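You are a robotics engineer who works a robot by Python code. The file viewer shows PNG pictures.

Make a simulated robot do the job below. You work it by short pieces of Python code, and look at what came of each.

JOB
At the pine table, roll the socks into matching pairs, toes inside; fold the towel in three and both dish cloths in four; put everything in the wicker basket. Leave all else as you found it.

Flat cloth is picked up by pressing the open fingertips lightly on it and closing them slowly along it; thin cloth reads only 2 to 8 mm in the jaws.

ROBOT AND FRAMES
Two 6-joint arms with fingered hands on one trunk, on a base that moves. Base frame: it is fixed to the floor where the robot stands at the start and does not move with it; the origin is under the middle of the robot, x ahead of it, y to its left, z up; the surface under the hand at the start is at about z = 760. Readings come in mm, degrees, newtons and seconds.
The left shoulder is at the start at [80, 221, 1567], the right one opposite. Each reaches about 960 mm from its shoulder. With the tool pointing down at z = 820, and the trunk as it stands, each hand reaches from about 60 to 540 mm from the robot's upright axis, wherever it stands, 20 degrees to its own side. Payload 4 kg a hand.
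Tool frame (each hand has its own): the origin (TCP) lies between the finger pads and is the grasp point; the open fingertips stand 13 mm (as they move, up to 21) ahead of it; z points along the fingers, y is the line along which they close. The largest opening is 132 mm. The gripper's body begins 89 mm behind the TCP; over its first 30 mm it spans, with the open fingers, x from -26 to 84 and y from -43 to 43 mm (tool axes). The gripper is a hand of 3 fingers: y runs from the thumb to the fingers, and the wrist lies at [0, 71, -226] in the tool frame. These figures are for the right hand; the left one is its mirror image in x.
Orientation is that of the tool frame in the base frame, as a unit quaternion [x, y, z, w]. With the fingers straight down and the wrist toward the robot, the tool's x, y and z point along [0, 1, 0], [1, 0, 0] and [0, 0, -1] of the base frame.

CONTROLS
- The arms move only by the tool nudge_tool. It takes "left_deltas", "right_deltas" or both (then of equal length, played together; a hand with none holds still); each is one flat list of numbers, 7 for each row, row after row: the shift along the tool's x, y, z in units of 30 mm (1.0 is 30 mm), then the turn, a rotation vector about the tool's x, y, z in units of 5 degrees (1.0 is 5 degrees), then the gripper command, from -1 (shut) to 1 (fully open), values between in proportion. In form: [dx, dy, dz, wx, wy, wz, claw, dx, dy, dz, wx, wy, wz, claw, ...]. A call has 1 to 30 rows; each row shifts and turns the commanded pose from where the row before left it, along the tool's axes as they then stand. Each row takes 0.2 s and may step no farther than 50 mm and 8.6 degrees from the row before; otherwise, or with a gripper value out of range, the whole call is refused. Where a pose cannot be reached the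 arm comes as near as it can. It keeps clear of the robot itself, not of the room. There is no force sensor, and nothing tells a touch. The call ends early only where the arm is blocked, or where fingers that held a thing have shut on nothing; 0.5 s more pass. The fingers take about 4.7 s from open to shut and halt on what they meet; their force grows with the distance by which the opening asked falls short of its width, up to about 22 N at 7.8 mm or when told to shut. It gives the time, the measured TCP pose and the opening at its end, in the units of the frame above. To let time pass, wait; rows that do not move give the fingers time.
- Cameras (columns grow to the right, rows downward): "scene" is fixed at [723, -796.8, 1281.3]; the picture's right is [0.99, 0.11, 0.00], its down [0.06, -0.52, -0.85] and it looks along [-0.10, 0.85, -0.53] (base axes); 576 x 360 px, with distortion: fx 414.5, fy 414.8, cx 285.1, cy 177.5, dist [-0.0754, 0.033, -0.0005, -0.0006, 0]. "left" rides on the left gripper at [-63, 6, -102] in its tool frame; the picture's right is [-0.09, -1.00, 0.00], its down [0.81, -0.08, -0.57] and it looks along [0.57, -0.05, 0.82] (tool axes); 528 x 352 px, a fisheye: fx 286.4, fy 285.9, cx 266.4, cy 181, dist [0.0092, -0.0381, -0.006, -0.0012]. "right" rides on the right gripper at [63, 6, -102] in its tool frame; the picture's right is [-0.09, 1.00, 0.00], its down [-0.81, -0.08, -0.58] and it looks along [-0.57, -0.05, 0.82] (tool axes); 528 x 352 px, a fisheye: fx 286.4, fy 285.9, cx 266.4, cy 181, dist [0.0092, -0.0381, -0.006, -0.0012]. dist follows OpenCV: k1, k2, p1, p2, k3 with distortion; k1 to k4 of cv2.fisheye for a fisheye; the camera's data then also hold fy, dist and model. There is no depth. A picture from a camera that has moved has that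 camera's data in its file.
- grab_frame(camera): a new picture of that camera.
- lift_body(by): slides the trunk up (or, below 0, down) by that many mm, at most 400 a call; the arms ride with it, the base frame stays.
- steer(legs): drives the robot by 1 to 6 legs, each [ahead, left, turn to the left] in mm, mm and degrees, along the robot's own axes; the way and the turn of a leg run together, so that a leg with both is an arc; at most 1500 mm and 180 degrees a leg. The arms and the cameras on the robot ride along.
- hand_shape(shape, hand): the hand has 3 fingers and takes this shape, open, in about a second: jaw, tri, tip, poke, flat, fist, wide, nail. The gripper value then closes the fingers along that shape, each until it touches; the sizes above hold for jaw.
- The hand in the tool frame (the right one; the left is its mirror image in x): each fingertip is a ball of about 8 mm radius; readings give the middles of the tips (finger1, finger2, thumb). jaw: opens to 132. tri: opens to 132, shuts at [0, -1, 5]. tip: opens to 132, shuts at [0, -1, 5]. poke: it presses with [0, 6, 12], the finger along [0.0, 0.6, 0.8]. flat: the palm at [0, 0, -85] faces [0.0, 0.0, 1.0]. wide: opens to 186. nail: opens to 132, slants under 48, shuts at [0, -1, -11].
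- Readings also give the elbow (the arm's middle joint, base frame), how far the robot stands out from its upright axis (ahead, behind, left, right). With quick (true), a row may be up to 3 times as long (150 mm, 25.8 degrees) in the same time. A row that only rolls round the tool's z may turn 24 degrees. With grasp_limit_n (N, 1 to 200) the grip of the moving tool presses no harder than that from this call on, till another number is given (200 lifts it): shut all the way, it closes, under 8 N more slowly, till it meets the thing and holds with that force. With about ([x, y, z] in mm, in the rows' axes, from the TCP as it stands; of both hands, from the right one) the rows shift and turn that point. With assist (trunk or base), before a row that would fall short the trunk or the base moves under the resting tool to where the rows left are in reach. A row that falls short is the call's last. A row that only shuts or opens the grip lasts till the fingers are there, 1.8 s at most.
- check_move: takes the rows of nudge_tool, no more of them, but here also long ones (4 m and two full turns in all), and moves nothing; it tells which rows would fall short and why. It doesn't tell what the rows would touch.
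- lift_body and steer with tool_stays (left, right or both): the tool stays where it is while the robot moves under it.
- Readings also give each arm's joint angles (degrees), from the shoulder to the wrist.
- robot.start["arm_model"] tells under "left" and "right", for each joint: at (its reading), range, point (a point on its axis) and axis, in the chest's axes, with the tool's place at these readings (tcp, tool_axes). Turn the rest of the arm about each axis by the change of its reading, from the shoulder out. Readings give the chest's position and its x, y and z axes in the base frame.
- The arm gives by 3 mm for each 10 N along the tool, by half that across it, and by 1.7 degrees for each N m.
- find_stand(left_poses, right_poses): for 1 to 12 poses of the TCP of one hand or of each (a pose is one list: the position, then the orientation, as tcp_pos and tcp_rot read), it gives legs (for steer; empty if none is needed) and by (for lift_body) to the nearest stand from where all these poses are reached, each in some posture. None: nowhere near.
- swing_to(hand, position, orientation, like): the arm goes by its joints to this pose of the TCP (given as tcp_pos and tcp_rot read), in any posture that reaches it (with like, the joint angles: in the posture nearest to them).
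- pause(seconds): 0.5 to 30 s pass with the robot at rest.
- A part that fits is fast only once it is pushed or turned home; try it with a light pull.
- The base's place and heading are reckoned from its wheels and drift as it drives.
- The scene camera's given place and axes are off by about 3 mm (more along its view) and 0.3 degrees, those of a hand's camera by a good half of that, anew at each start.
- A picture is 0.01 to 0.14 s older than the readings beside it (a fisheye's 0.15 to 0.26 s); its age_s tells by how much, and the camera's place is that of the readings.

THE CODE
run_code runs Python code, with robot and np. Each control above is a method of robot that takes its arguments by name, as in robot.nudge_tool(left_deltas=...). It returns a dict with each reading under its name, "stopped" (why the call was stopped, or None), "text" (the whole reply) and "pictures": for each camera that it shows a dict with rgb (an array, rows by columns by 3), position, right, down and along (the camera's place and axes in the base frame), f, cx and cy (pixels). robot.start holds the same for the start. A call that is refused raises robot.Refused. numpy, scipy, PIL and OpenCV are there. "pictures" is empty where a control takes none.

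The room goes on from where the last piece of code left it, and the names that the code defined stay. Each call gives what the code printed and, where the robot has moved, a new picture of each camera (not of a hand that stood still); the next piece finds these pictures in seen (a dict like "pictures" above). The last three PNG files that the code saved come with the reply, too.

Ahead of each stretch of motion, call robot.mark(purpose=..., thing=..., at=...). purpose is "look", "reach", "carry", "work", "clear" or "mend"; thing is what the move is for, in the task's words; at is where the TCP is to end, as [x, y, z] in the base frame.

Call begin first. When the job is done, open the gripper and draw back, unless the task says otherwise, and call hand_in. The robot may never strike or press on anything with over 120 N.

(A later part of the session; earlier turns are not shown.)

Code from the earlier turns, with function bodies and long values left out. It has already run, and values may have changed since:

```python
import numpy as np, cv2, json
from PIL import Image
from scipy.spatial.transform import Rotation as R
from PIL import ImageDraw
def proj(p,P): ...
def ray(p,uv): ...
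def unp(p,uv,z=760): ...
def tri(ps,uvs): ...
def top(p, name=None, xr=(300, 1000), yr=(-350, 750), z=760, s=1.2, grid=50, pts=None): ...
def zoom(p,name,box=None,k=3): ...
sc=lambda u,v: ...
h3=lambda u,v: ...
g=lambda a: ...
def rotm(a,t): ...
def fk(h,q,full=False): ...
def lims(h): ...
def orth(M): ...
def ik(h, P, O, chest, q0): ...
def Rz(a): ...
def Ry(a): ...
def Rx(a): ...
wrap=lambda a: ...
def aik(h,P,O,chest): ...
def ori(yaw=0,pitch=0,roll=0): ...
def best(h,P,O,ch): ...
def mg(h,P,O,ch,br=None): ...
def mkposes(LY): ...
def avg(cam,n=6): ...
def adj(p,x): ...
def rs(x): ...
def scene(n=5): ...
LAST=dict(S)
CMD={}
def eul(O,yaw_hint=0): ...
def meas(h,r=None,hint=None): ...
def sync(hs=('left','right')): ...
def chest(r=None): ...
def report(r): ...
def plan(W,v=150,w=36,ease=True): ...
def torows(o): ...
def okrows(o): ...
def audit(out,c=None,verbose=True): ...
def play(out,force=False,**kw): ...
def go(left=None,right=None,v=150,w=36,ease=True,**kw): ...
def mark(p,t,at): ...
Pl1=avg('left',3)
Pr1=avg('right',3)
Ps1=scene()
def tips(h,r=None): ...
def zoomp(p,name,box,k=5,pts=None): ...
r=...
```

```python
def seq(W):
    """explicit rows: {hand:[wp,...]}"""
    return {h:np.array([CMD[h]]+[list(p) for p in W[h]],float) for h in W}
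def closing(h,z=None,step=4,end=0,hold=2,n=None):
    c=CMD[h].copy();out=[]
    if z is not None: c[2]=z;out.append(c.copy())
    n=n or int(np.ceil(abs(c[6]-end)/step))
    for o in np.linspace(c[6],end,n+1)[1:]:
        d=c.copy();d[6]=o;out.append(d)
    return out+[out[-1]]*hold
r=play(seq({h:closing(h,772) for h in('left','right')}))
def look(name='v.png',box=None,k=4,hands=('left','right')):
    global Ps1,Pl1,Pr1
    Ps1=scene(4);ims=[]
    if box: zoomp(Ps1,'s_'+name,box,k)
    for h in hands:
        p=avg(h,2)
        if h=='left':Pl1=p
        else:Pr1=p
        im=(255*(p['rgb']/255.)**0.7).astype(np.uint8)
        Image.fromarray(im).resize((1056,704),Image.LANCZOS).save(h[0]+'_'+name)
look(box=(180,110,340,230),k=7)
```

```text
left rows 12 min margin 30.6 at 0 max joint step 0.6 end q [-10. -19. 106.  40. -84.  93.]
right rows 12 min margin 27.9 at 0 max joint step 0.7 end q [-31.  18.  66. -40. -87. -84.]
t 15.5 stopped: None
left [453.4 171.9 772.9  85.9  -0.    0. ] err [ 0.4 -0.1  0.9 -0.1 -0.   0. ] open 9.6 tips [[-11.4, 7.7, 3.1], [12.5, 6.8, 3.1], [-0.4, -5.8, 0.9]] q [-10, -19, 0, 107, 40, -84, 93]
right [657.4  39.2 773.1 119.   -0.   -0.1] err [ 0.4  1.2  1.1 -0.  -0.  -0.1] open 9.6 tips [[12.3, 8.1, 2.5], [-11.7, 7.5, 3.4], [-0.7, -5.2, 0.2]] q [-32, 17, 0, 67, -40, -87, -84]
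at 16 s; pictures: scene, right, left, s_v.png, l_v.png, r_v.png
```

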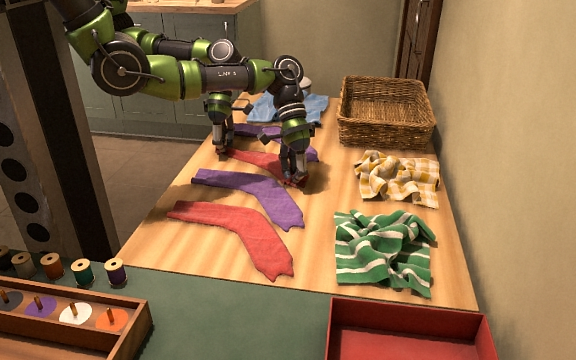

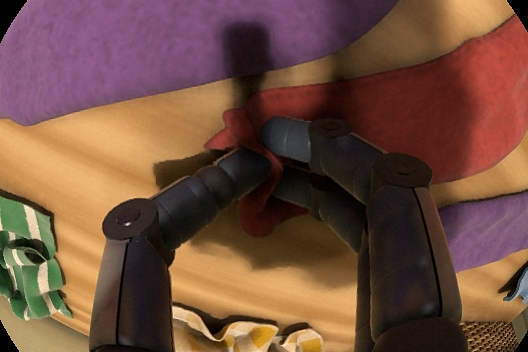

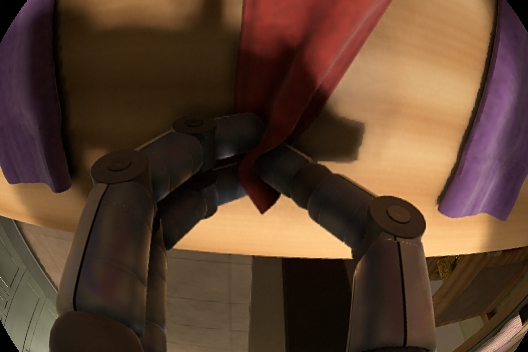

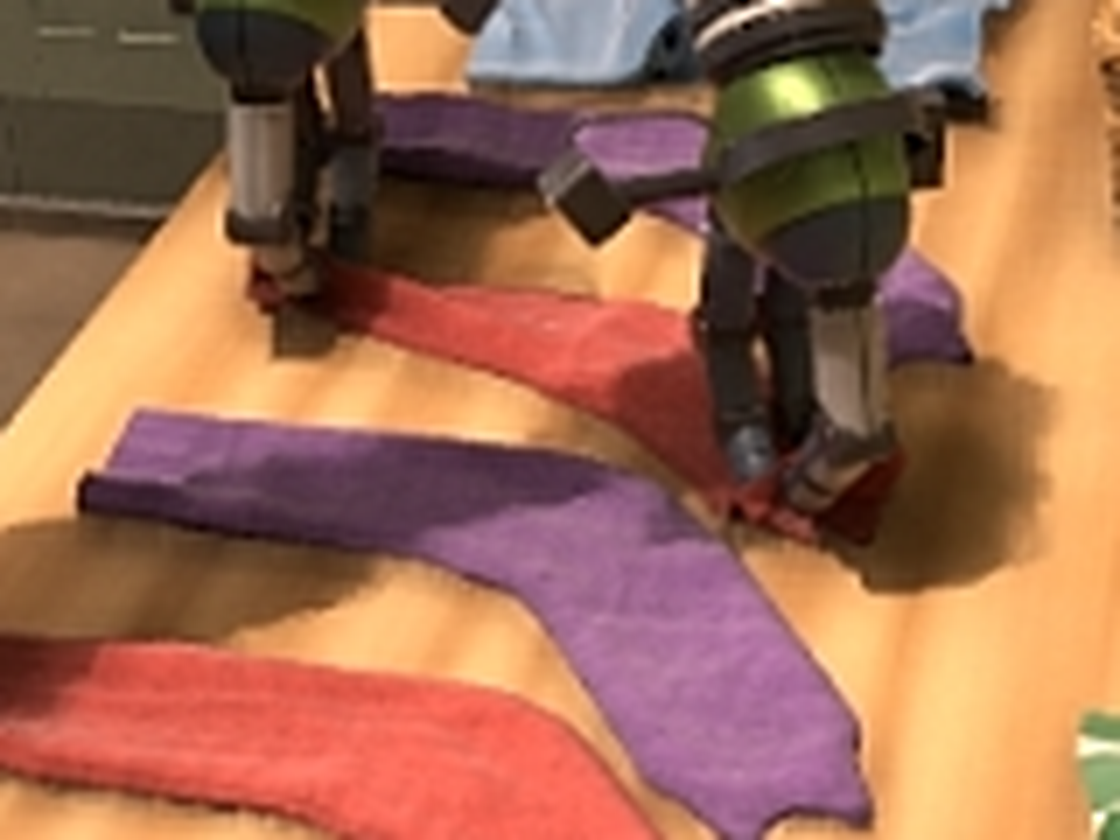

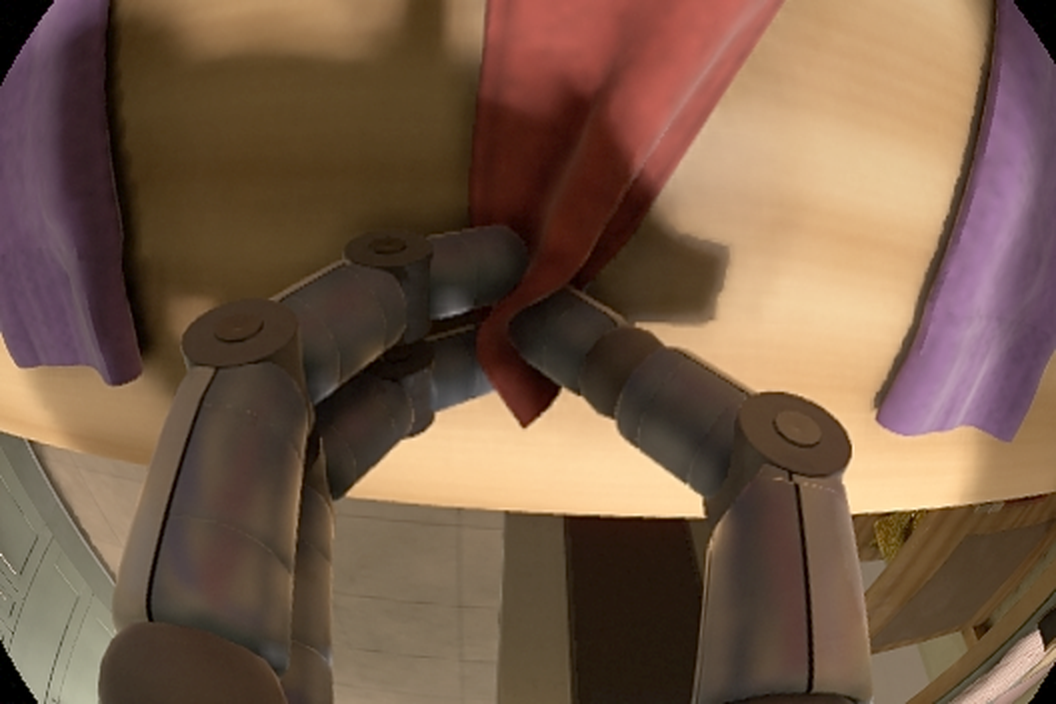

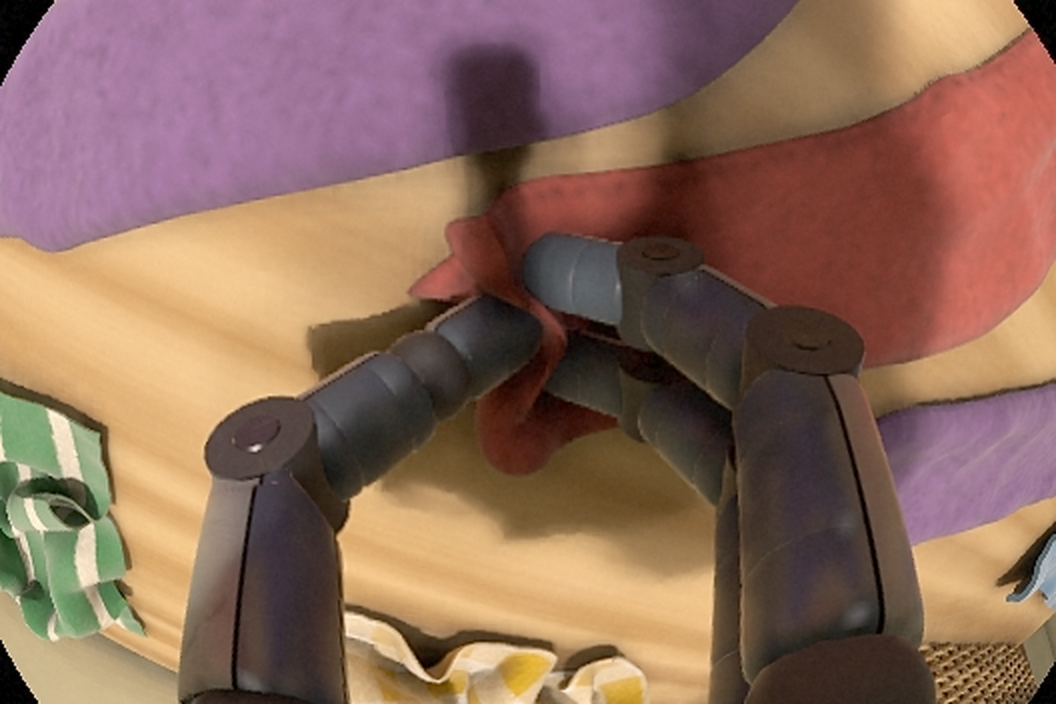

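```python
mark('carry','red sock',(638,-232,776))
r=go(left=[(455,172,830,86,0,0,0),(450,140,895,86,0,0,0)],right=[(655,40,830,119,0,0,0),(648,10,895,119,0,0,0)],v=130)
look(box=(150,80,350,260),k=6)
```

```text
left rows 7 min margin 19.3 at 7 max joint step 4.3 end q [-17. -18. 126.  39. -96. 112.]
right rows 7 min margin 12.9 at 7 max joint step 4.6 end q [ -29.   14.   92.  -41. -102. -100.]
t 17.4 stopped: None
left [450.4 139.7 894.7  85.9  -0.    0.1] err [ 0.4 -0.3 -0.3 -0.1 -0.   0.1] open 8.3 tips [[-11.4, 7.7, 3.1], [11.8, 5.3, 1.9], [-0.4, -5.8, 0.9]] q [-18, -18, 0, 126, 39, -96, 112]
right [648.3   9.7 894.1 119.   -0.    0. ] err [ 0.3 -0.3 -0.9 -0.  -0.   0. ] open 7.5 tips [[12.3, 8.1, 2.5], [-12.7, 7.1, 3.0], [-0.5, -4.4, 1.1]] q [-29, 13, 0, 93, -41, -103, -100]
at 17 s; pictures: scene, right, left, s_v.png, l_v.png, r_v.png
```

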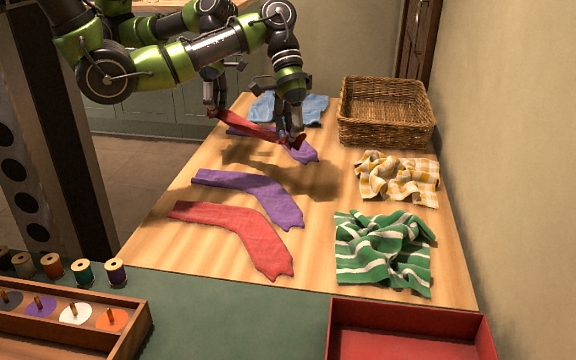

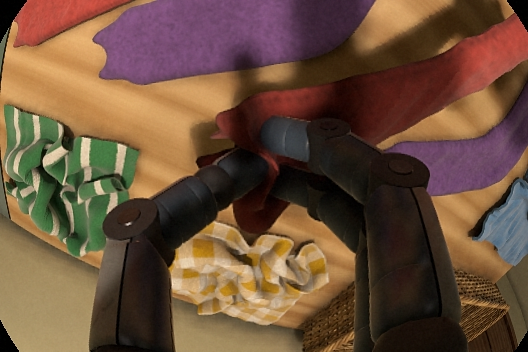

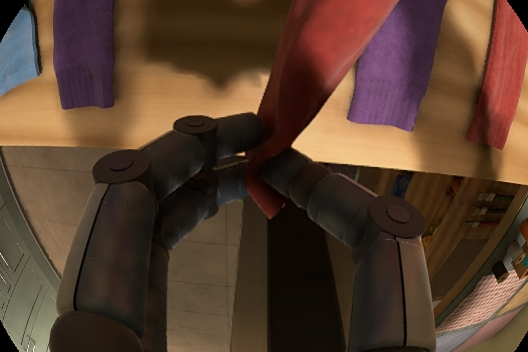

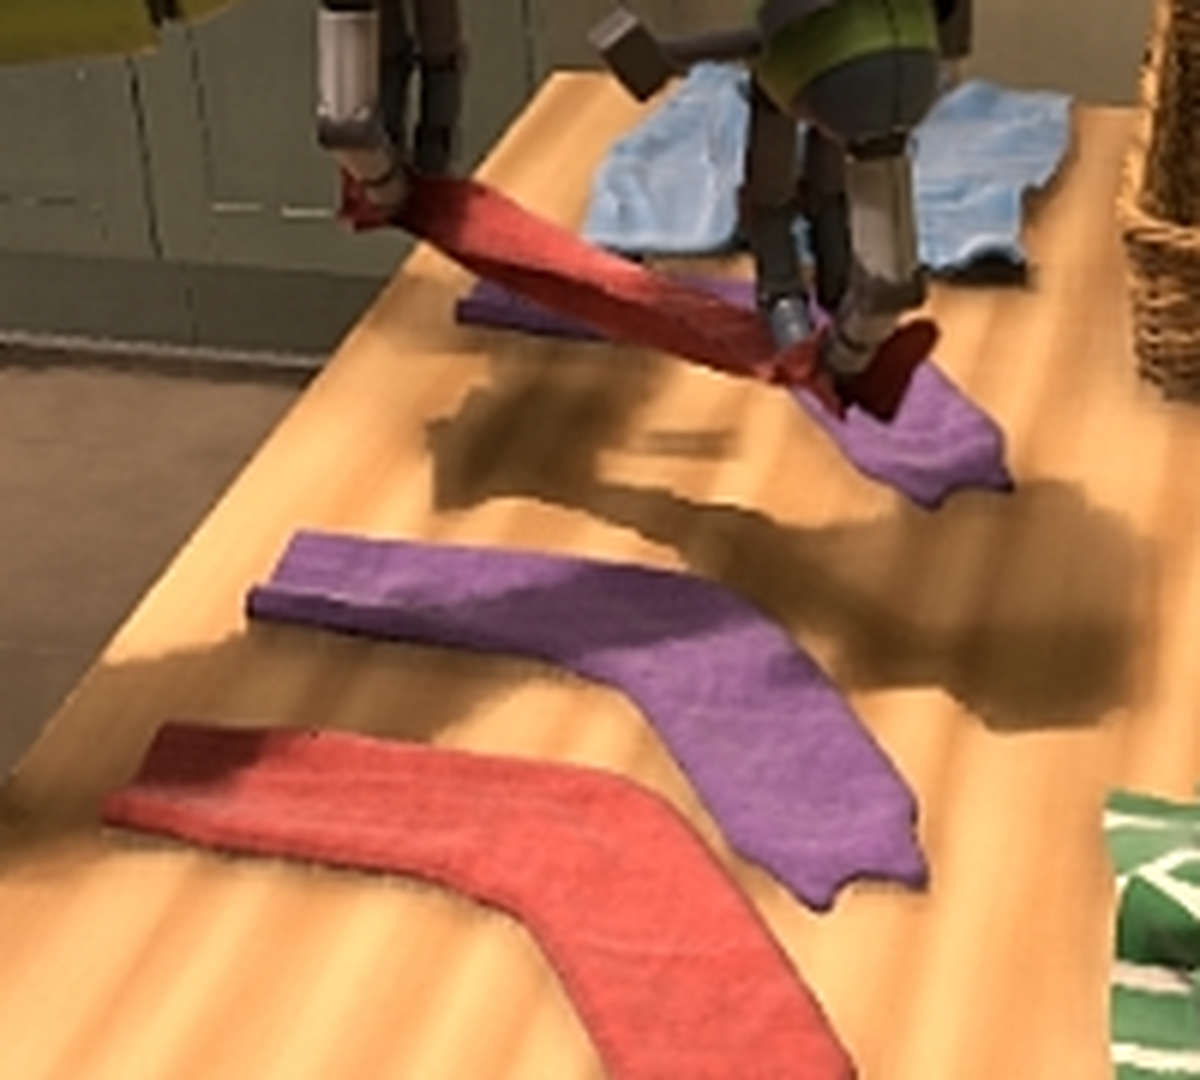

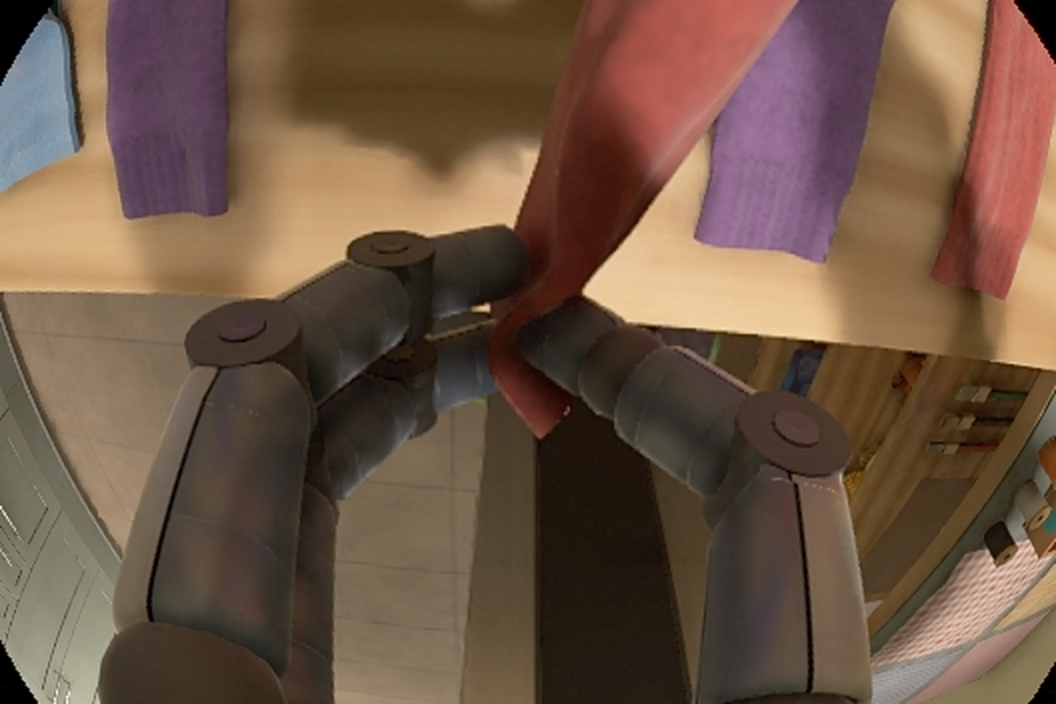

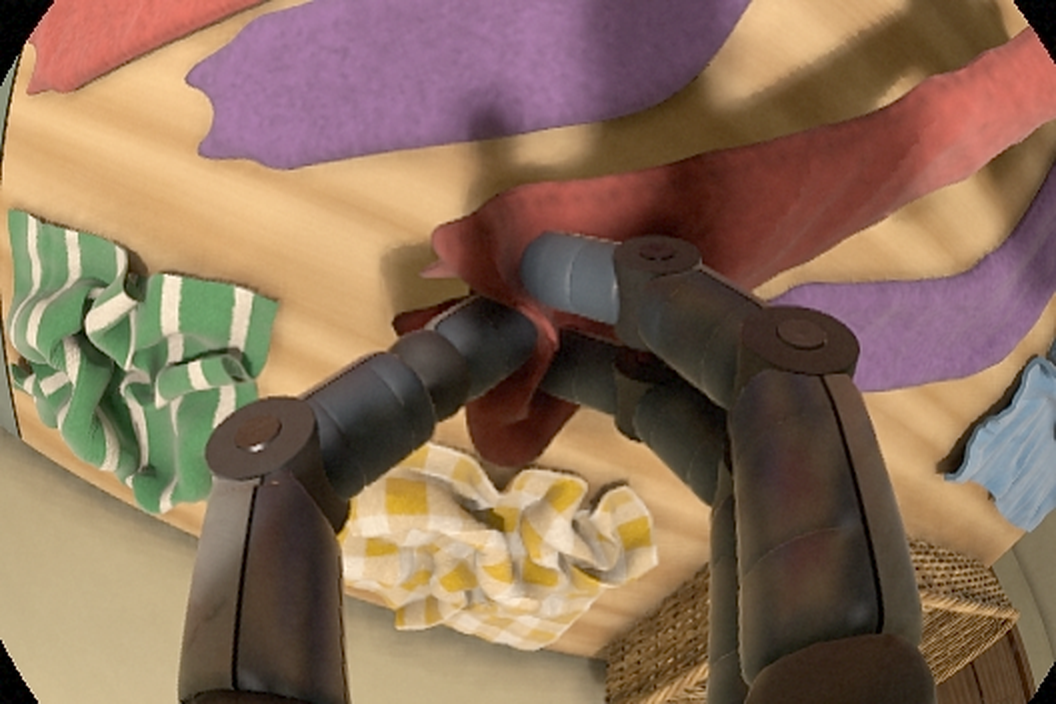

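```python
r=go(left=[(446,-30,885,86,0,0,0),(445,-79,845,86,0,0,0)],right=[(649,-163,885,119,0,0,0),(650,-212,845,119,0,0,0)],v=170)
look(box=(140,120,340,300),k=6)
top(Ps1,'a.png',xr=(350,750),yr=(-320,100),z=764,s=2)
```

```text
left rows 8 min margin 19.3 at 0 max joint step 7.0 end q [-51.   0. 101.  28. -72. 135.]
right rows 8 min margin 12.8 at 0 max joint step 5.1 end q [  -0.    4.   96.  -35.  -80. -119.]
t 20.2 stopped: None
left [445.1 -79.2 843.5  85.8  -0.    0.1] err [ 0.1 -0.2 -1.5 -0.2 -0.   0.1] open 8.3 tips [[-11.4, 7.7, 3.1], [11.8, 5.3, 1.9], [-0.4, -5.8, 0.9]] q [-51, 0, 0, 101, 28, -72, 135]
right [ 650.6 -211.9  843.6  119.    -0.1    0. ] err [ 0.6  0.1 -1.4 -0.  -0.1  0. ] open 7.5 tips [[12.3, 8.1, 2.5], [-12.7, 7.1, 3.0], [-0.5, -4.4, 1.1]] q [-1, 4, 0, 97, -35, -81, -119]
at 20 s; pictures: scene, right, left, l_v.png, r_v.png, a.png
```

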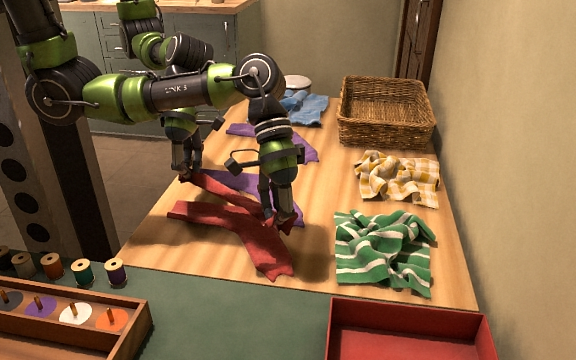

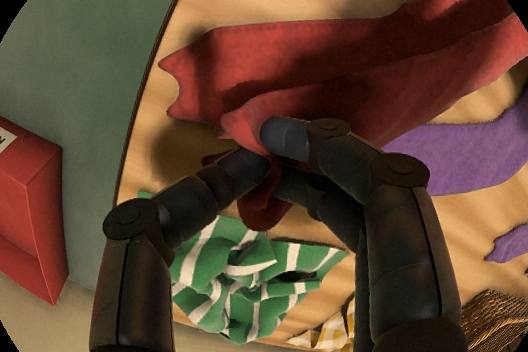

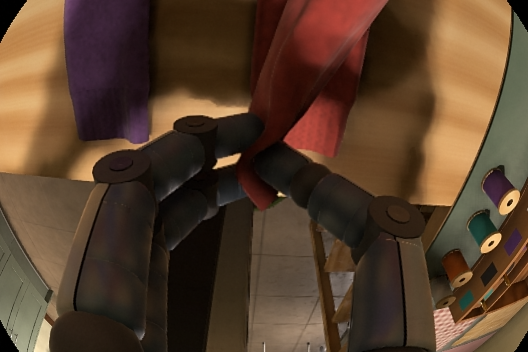

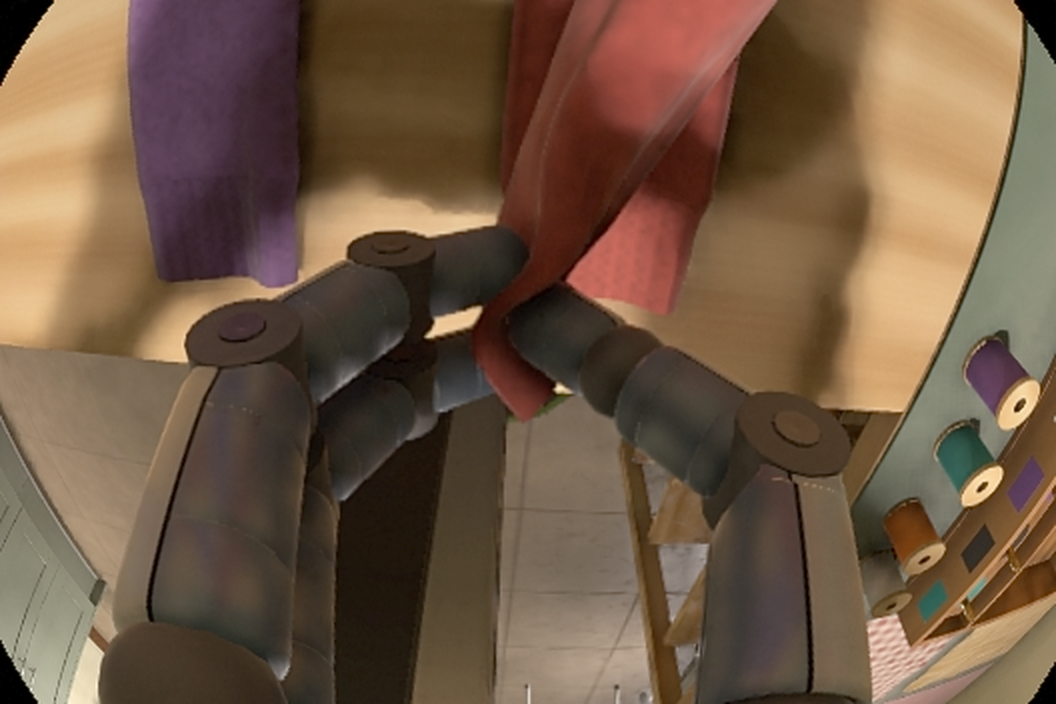

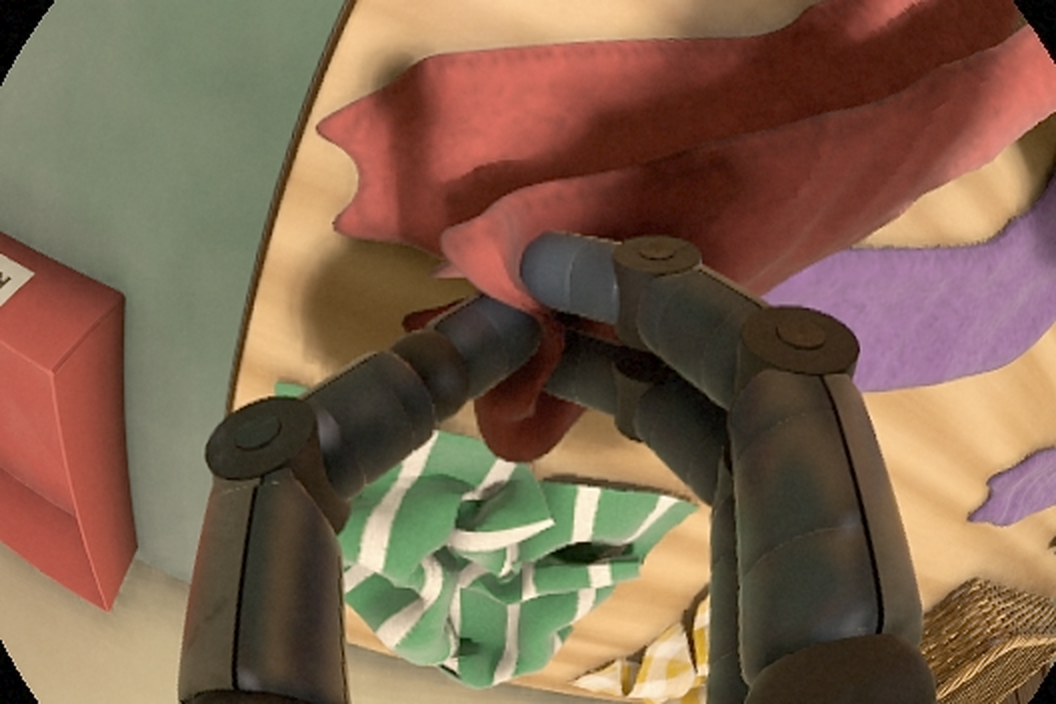

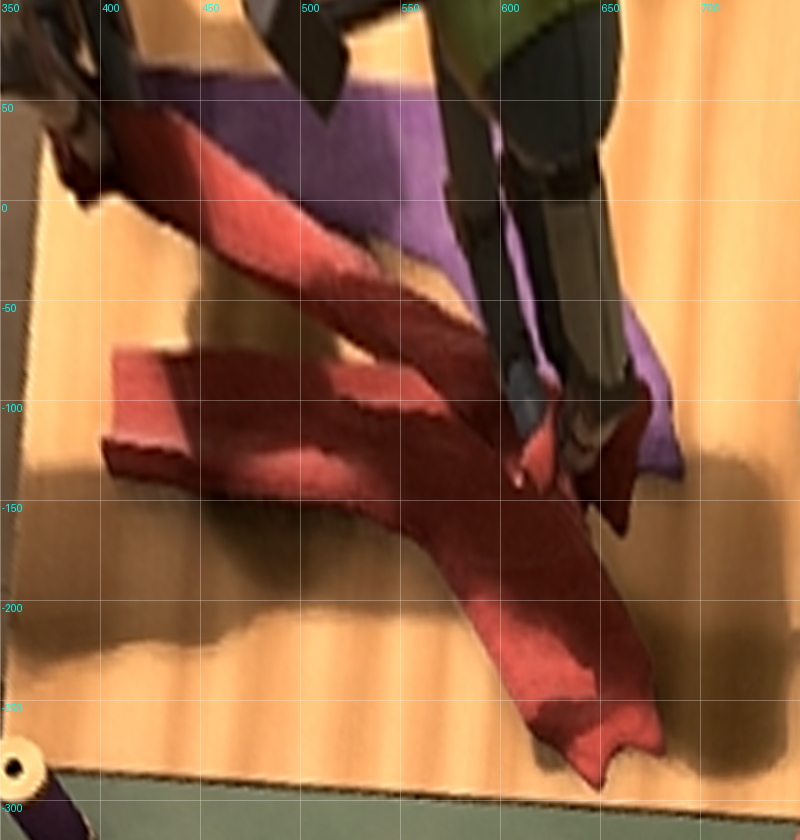

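```python
h2=lambda u,v:np.array([(u+.5)/2-.5,(v+.5)/2-.5])
print('toe',unp(Pr1,[h2(317,128),h2(357,185),h2(335,230),h2(430,57),h2(775,33)],761))
print('cuff',unp(Pl1,[h2(674,313),h2(712,200),h2(735,70),h2(503,200),h2(513,10),h2(570,288)],765))
print('purple cuff',unp(Pl1,[h2(160,280),h2(296,285)],765))
print('green corner',unp(Pr1,[h2(276,384)],762))
zoomp(Ps1,'s_v.png',(140,120,340,300),6)
```

```text
toe [[ 652.1 -289.4  761. ]
 [ 667.  -269.9  761. ]
 [ 686.2 -273.   761. ]
 [ 617.2 -261.1  761. ]
 [ 560.7 -165.8  761. ]]
cuff [[ 404.7 -132.5  765. ]
 [ 449.8 -139.9  765. ]
 [ 495.4 -142.1  765. ]
 [ 446.6  -69.4  765. ]
 [ 509.4  -72.2  765. ]
 [ 414.   -93.   765. ]]
purple cuff [[419.8  73.1 765. ]
 [415.1   9.  765. ]]
green corner [[ 765.2 -282.9  762. ]]
at 20 s; pictures: s_v.png
```

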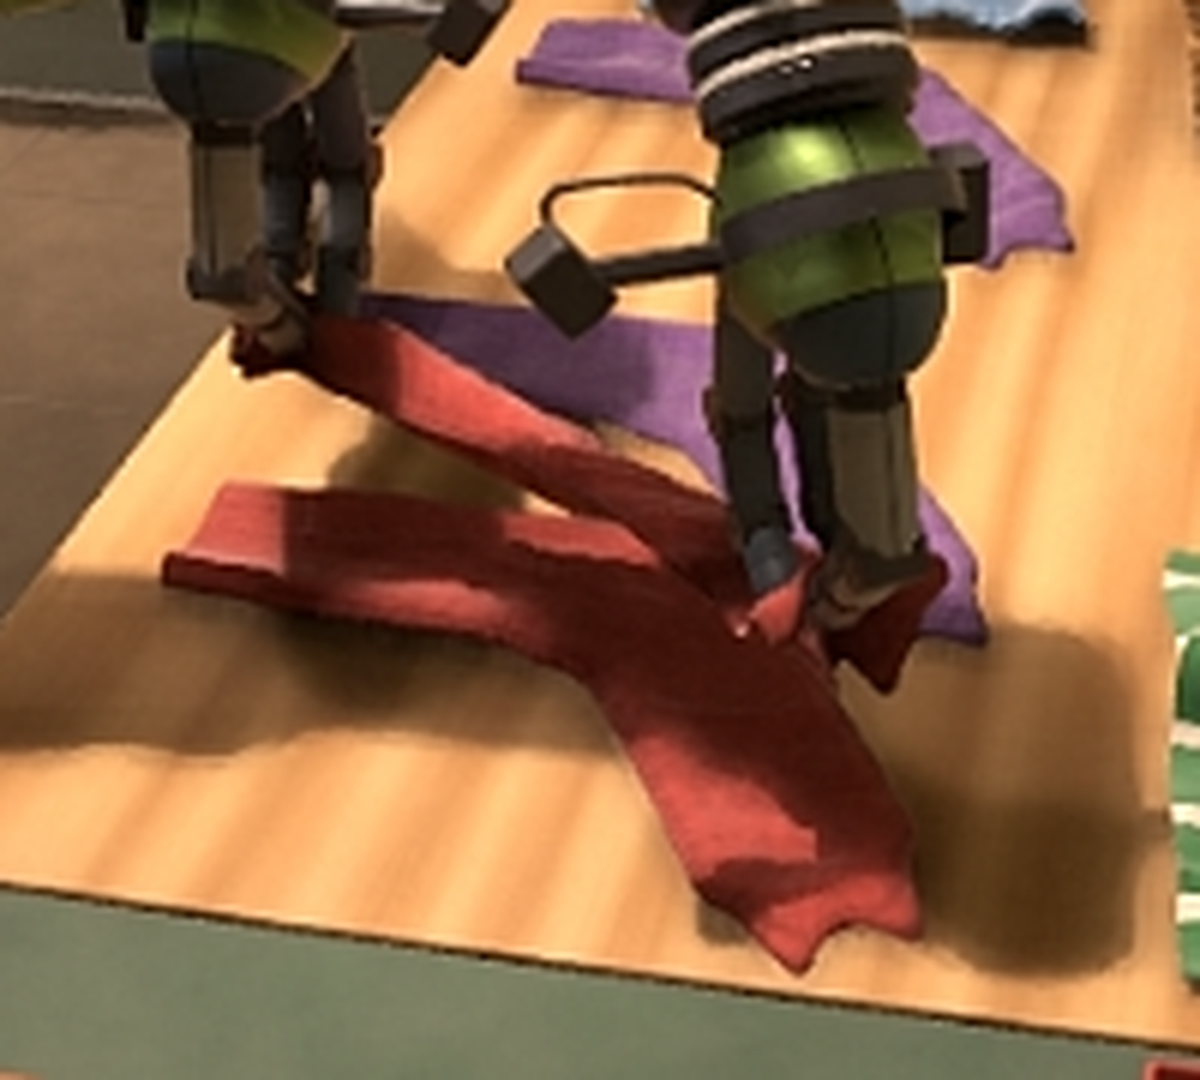

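```python
o=plan({'left':[(443,-87,810,86,0,0,0),(435,-103,778,86,0,0,0)],'right':[(649,-221,810,119,0,0,0),(642,-238,778,119,0,0,0)]},v=90)
r=play(o)
mark('clear','red sock',(642,-238,778))
r=play(seq({h:closing(h,end=38,step=5,hold=1) for h in('left','right')}))
look(box=(140,150,340,300),k=7)
```

```text
left rows 6 min margin 37.4 at 0 max joint step 2.8 end q [-54.   2.  87.  29. -60. 132.]
right rows 6 min margin 34.4 at 0 max joint step 2.3 end q [   3.    3.   86.  -36.  -69. -115.]
t 21.9 stopped: None
left [ 435.  -103.5  777.1   85.8   -0.     0.1] err [ 0.  -0.5 -0.9 -0.2 -0.   0.1] open 8.3 tips [[-11.4, 7.7, 3.1], [11.8, 5.3, 1.9], [-0.4, -5.8, 0.9]] q [-54, 2, 0, 87, 28, -60, 132]
right [ 642.8 -237.1  777.2  119.    -0.     0. ] err [ 0.8  0.9 -0.8 -0.  -0.   0. ] open 7.5 tips [[12.3, 8.1, 2.5], [-12.7, 7.1, 3.0], [-0.5, -4.4, 1.1]] q [3, 3, 0, 87, -36, -70, -115]
left rows 9 min margin 40.2 at 0 max joint step 0.0 end q [-54.   2.  87.  29. -60. 132.]
right rows 9 min margin 45.5 at 0 max joint step 0.0 end q [   3.    3.   86.  -36.  -69. -115.]
t 24.7 stopped: None
left [ 434.9 -103.5  777.4   85.8   -0.1    0.1] err [-0.1 -0.5 -0.6 -0.2 -0.1  0.1] open 39.5 tips [[-11.9, 26.8, 6.0], [12.8, 26.4, 5.6], [-0.6, -29.4, 4.7]] q [-54, 2, 0, 88, 29, -60, 132]
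right [ 642.7 -238.   777.3  119.     0.2   -0.1] err [ 0.7  0.  -0.7 -0.   0.2 -0.1] open 31.7 tips [[11.6, 22.8, 4.3], [-11.9, 23.3, 4.4], [-0.3, -20.4, 2.0]] q [3, 3, 0, 87, -35, -70, -115]
at 25 s; pictures: scene, right, left, s_v.png, l_v.png, r_v.png
```

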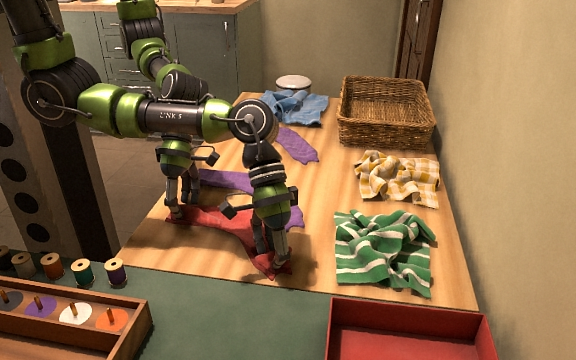

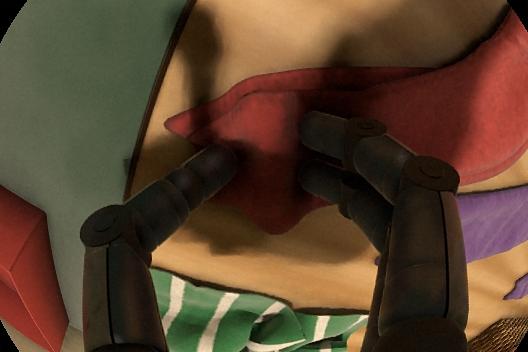

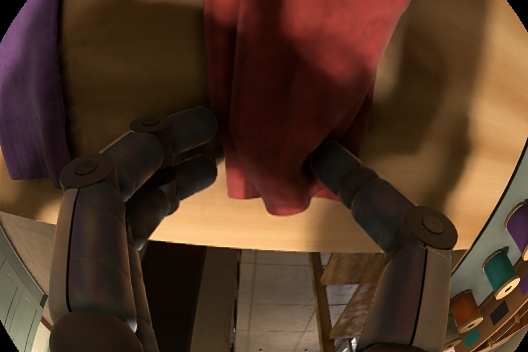

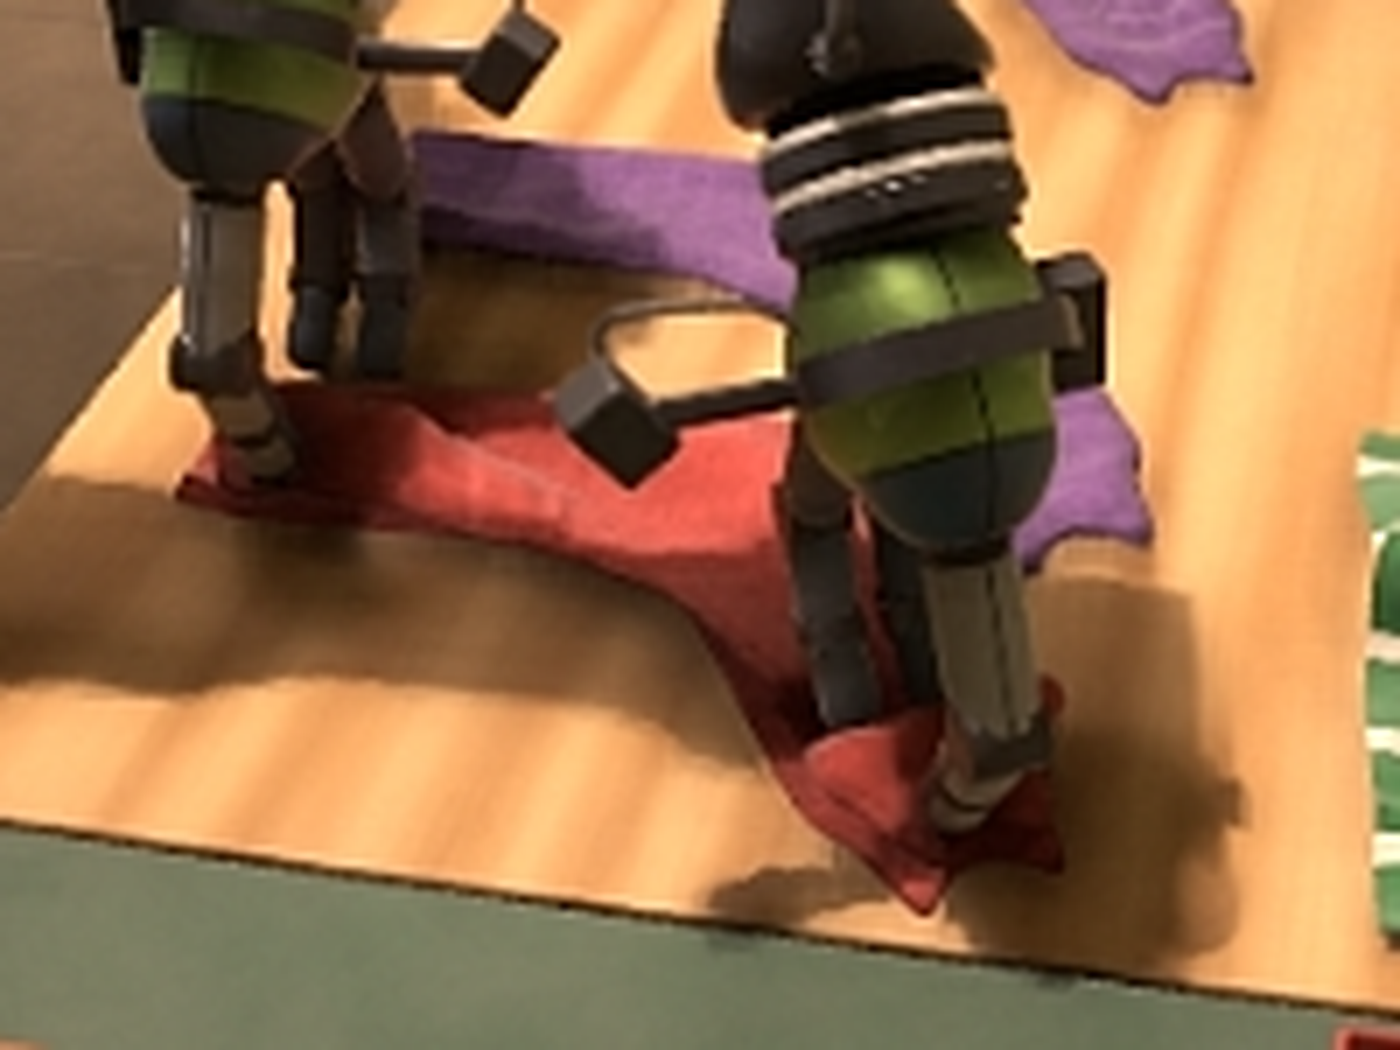

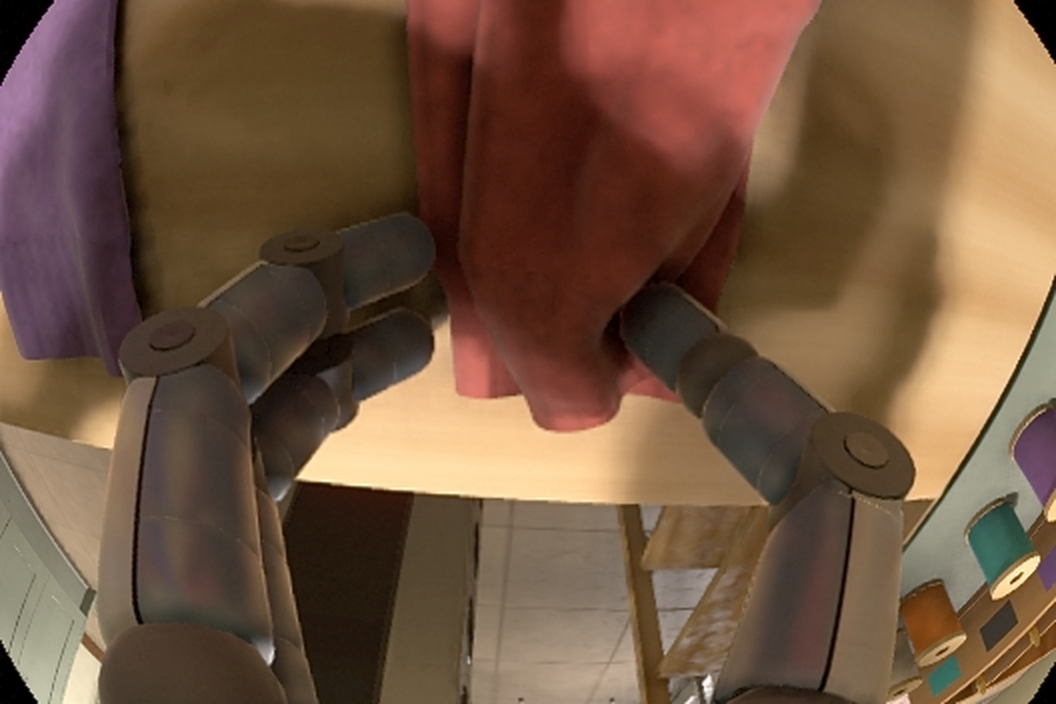

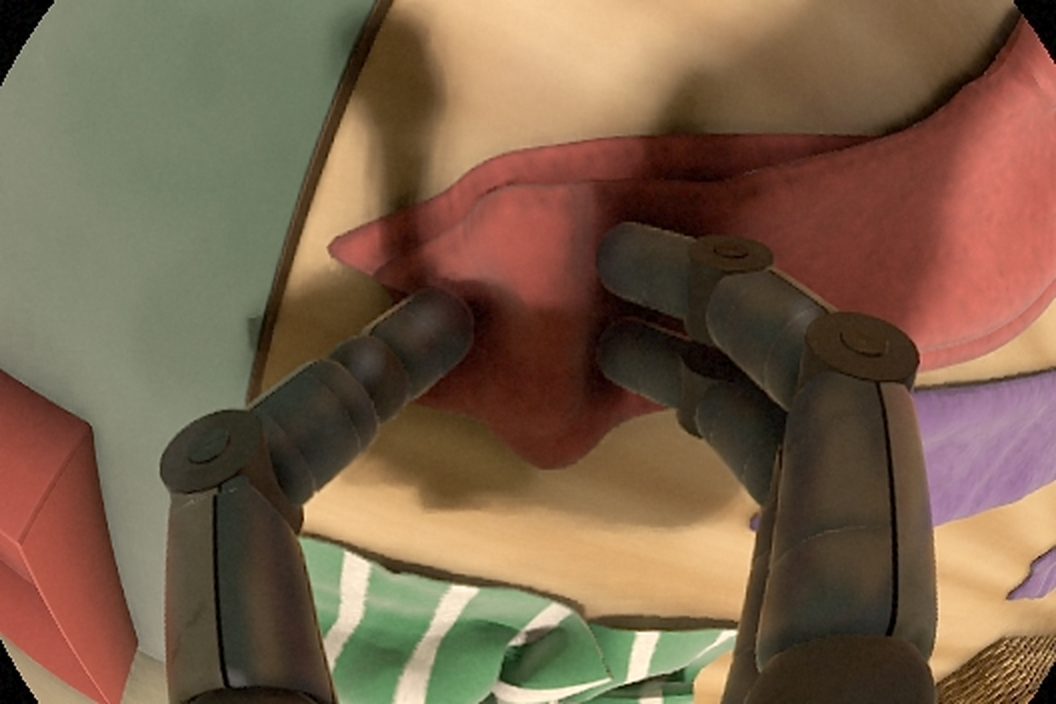

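```python
camT=dict(Pr1);camT.update(position=np.array([63,6,-102.]))
Ot=R.from_quat(LAST['right_tcp_rot']).as_matrix()
camT.update(position=Ot.T@(Pr1['position']-np.array(LAST['right_tcp_pos'])),right=Ot.T@Pr1['right'],down=Ot.T@Pr1['down'],along=Ot.T@Pr1['along'])
print(camT['position'],camT['right'],camT['down'],camT['along'])
def onx(uv,x):
    d=ray(camT,uv)[0];o=camT['position'];return (o+d*(x-o[0])/d[0]).round(1)
for name,th,f1,f2,td in (('shut',h2(258,432),h2(657,252),h2(800,332),h2(432,372)),('32',h2(210,445),h2(730,250),h2(862,340),h2(368,368)),('132',h3(243,697),h3(1330,390),h3(1395,540),h3(322,555))):
    print(name,'thumb mid',onx(th,11),'thumb dist',onx(td,6),'finger dist',onx(f1,21),'finger mid',onx(f2,22))
print(proj(camT,np.array(LAST['right_fingertips']))*2)
```

```text
[  63.4    6.5 -101.9] [-0.1  1.   0. ] [-0.8 -0.1 -0.6] [-0.6 -0.1  0.8]
shut thumb mid [ 11.  -42.2 -40.4] thumb dist [  6.  -17.  -20.4] finger dist [ 21.   24.4 -10.3] finger mid [ 22.   39.1 -40.4]
32 thumb mid [ 11.  -50.6 -43.2] thumb dist [  6.  -29.9 -17.6] finger dist [ 21.   37.7 -11. ] finger mid [ 22.   47.7 -43.4]
132 thumb mid [ 11.  -58.9 -47.8] thumb dist [  6.  -67.3 -13.5] finger dist [ 21.  68. -17.] finger mid [ 22.   56.3 -49.3]
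[[635.4 264.5]
 [637.4 357.2]
 [437.1 335.2]]
at 25 s; pictures: none, as the robot has not moved
```

```python
dF=np.array([np.cos(np.radians(119)),np.sin(np.radians(119))])
N0=np.array([665.,-270.])   # toe notch of red pair
def F(s,z,pitch,op,N=None,yaw=119):
    N=N0 if N is None else N;p=N+dF*s;return (p[0],p[1],z,yaw,pitch,0,op)
mark('reach','red socks',F(27,773,0,30))
r=go(left=[(436,-100,805,86,0,0,38),(445,20,850,86,0,0,36),(458,230,850,86,0,0,36),(463,312,840,86,0,0,36)],
     right=[F(37,794,0,36),F(30,795,0,32),F(26,783,0,30),F(26,773,0,30)],v=[80,200,220,160])
look(box=(200,190,340,300),k=9,hands=('right',))
```

```text
left rows 14 min margin 2.2 at 14 max joint step 9.3 end q [  20.  -16.  115.   40. -113.   77.]
right rows 14 min margin 43.4 at 3 max joint step 1.2 end q [   4.    5.   83.  -36.  -68. -115.]
t 29.0 stopped: None
left [462.9 311.7 839.8  85.8  -0.    0.1] err [-0.1 -0.3 -0.2 -0.2 -0.   0.1] open 35.9 tips [[-12.3, 25.9, 6.7], [11.9, 25.7, 5.4], [0.0, -27.4, 3.4]] q [20, -16, 0, 116, 40, -113, 77]
right [ 653.5 -246.3  777.2  119.1    0.4    0. ] err [1.1 1.  4.2 0.1 0.4 0. ] open 29.9 tips [[11.7, 23.1, 3.9], [-11.4, 22.9, 6.3], [-0.1, -24.7, 3.9]] q [5, 5, 0, 84, -35, -69, -116]
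at 29 s; pictures: scene, right, left, s_v.png, r_v.png
```

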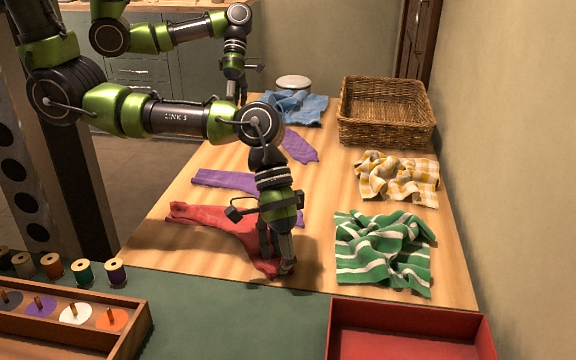

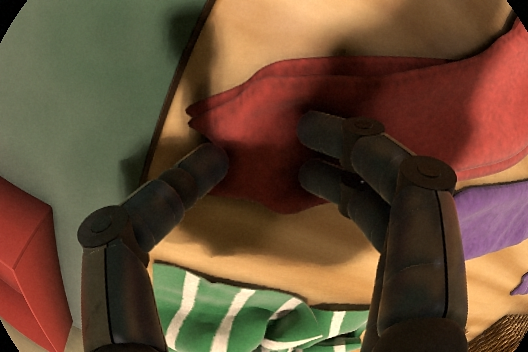

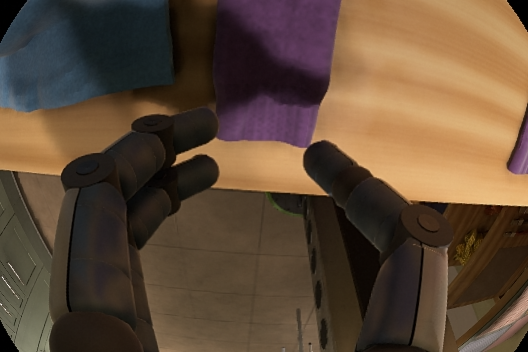

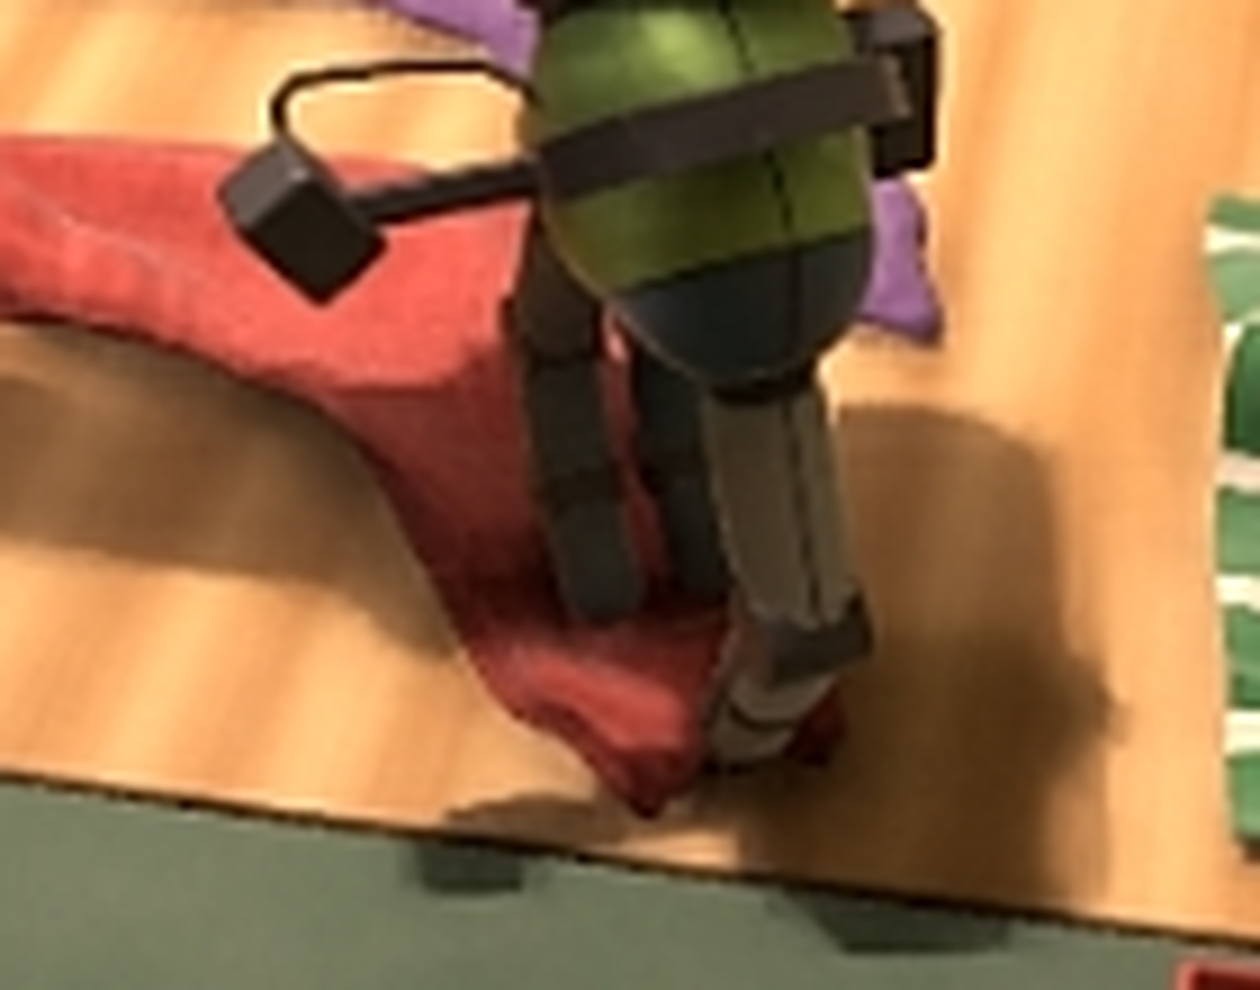

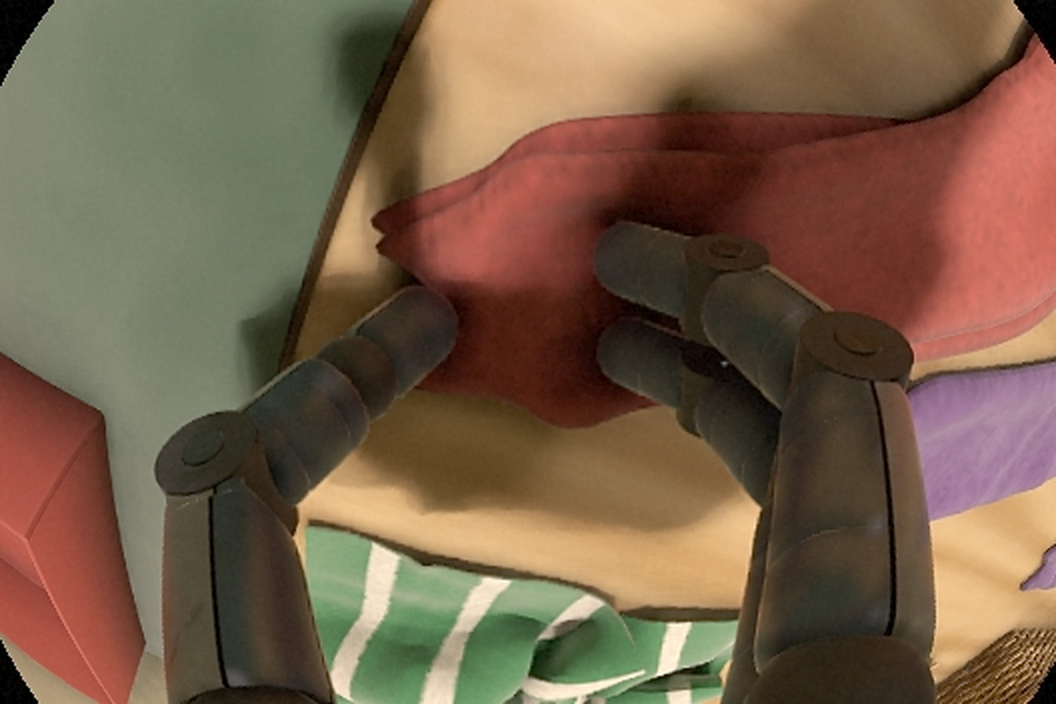

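```python
mark('work','red socks',F(40,773,8,0))
rows=[F(26,774,7,30)]
for o in (26,22,18,14,10,5,0): rows.append(F(26+(30-o)/2,774-(30-o)/30*1.5,7,o))
rows+= [rows[-1]]*2
r=play(seq({'right':rows}))
look(box=(200,190,340,300),k=9,hands=('right',))
```

```text
right rows 10 min margin 44.2 at 8 max joint step 7.7 end q [   6.    6.   83.  -28.  -71. -120.]
t 31.1 stopped: None
left [463.9 310.7 839.7  85.8  -0.    0.1] err [ 0.9 -1.3 -0.3 -0.2 -0.   0.1] open 35.9 tips [[-12.3, 25.9, 6.7], [11.9, 25.7, 5.4], [0.0, -27.4, 3.4]] q [20, -16, 0, 116, 40, -113, 77]
right [ 647.  -233.5  773.8  119.1    7.    -0. ] err [ 1.9  0.6  1.3  0.1 -0.  -0. ] open 13.5 tips [[11.9, 8.0, 2.2], [-11.8, 8.2, 2.5], [-0.3, -8.2, -0.3]] q [6, 6, 0, 84, -28, -71, -120]
at 31 s; pictures: scene, right, s_v.png, r_v.png
```

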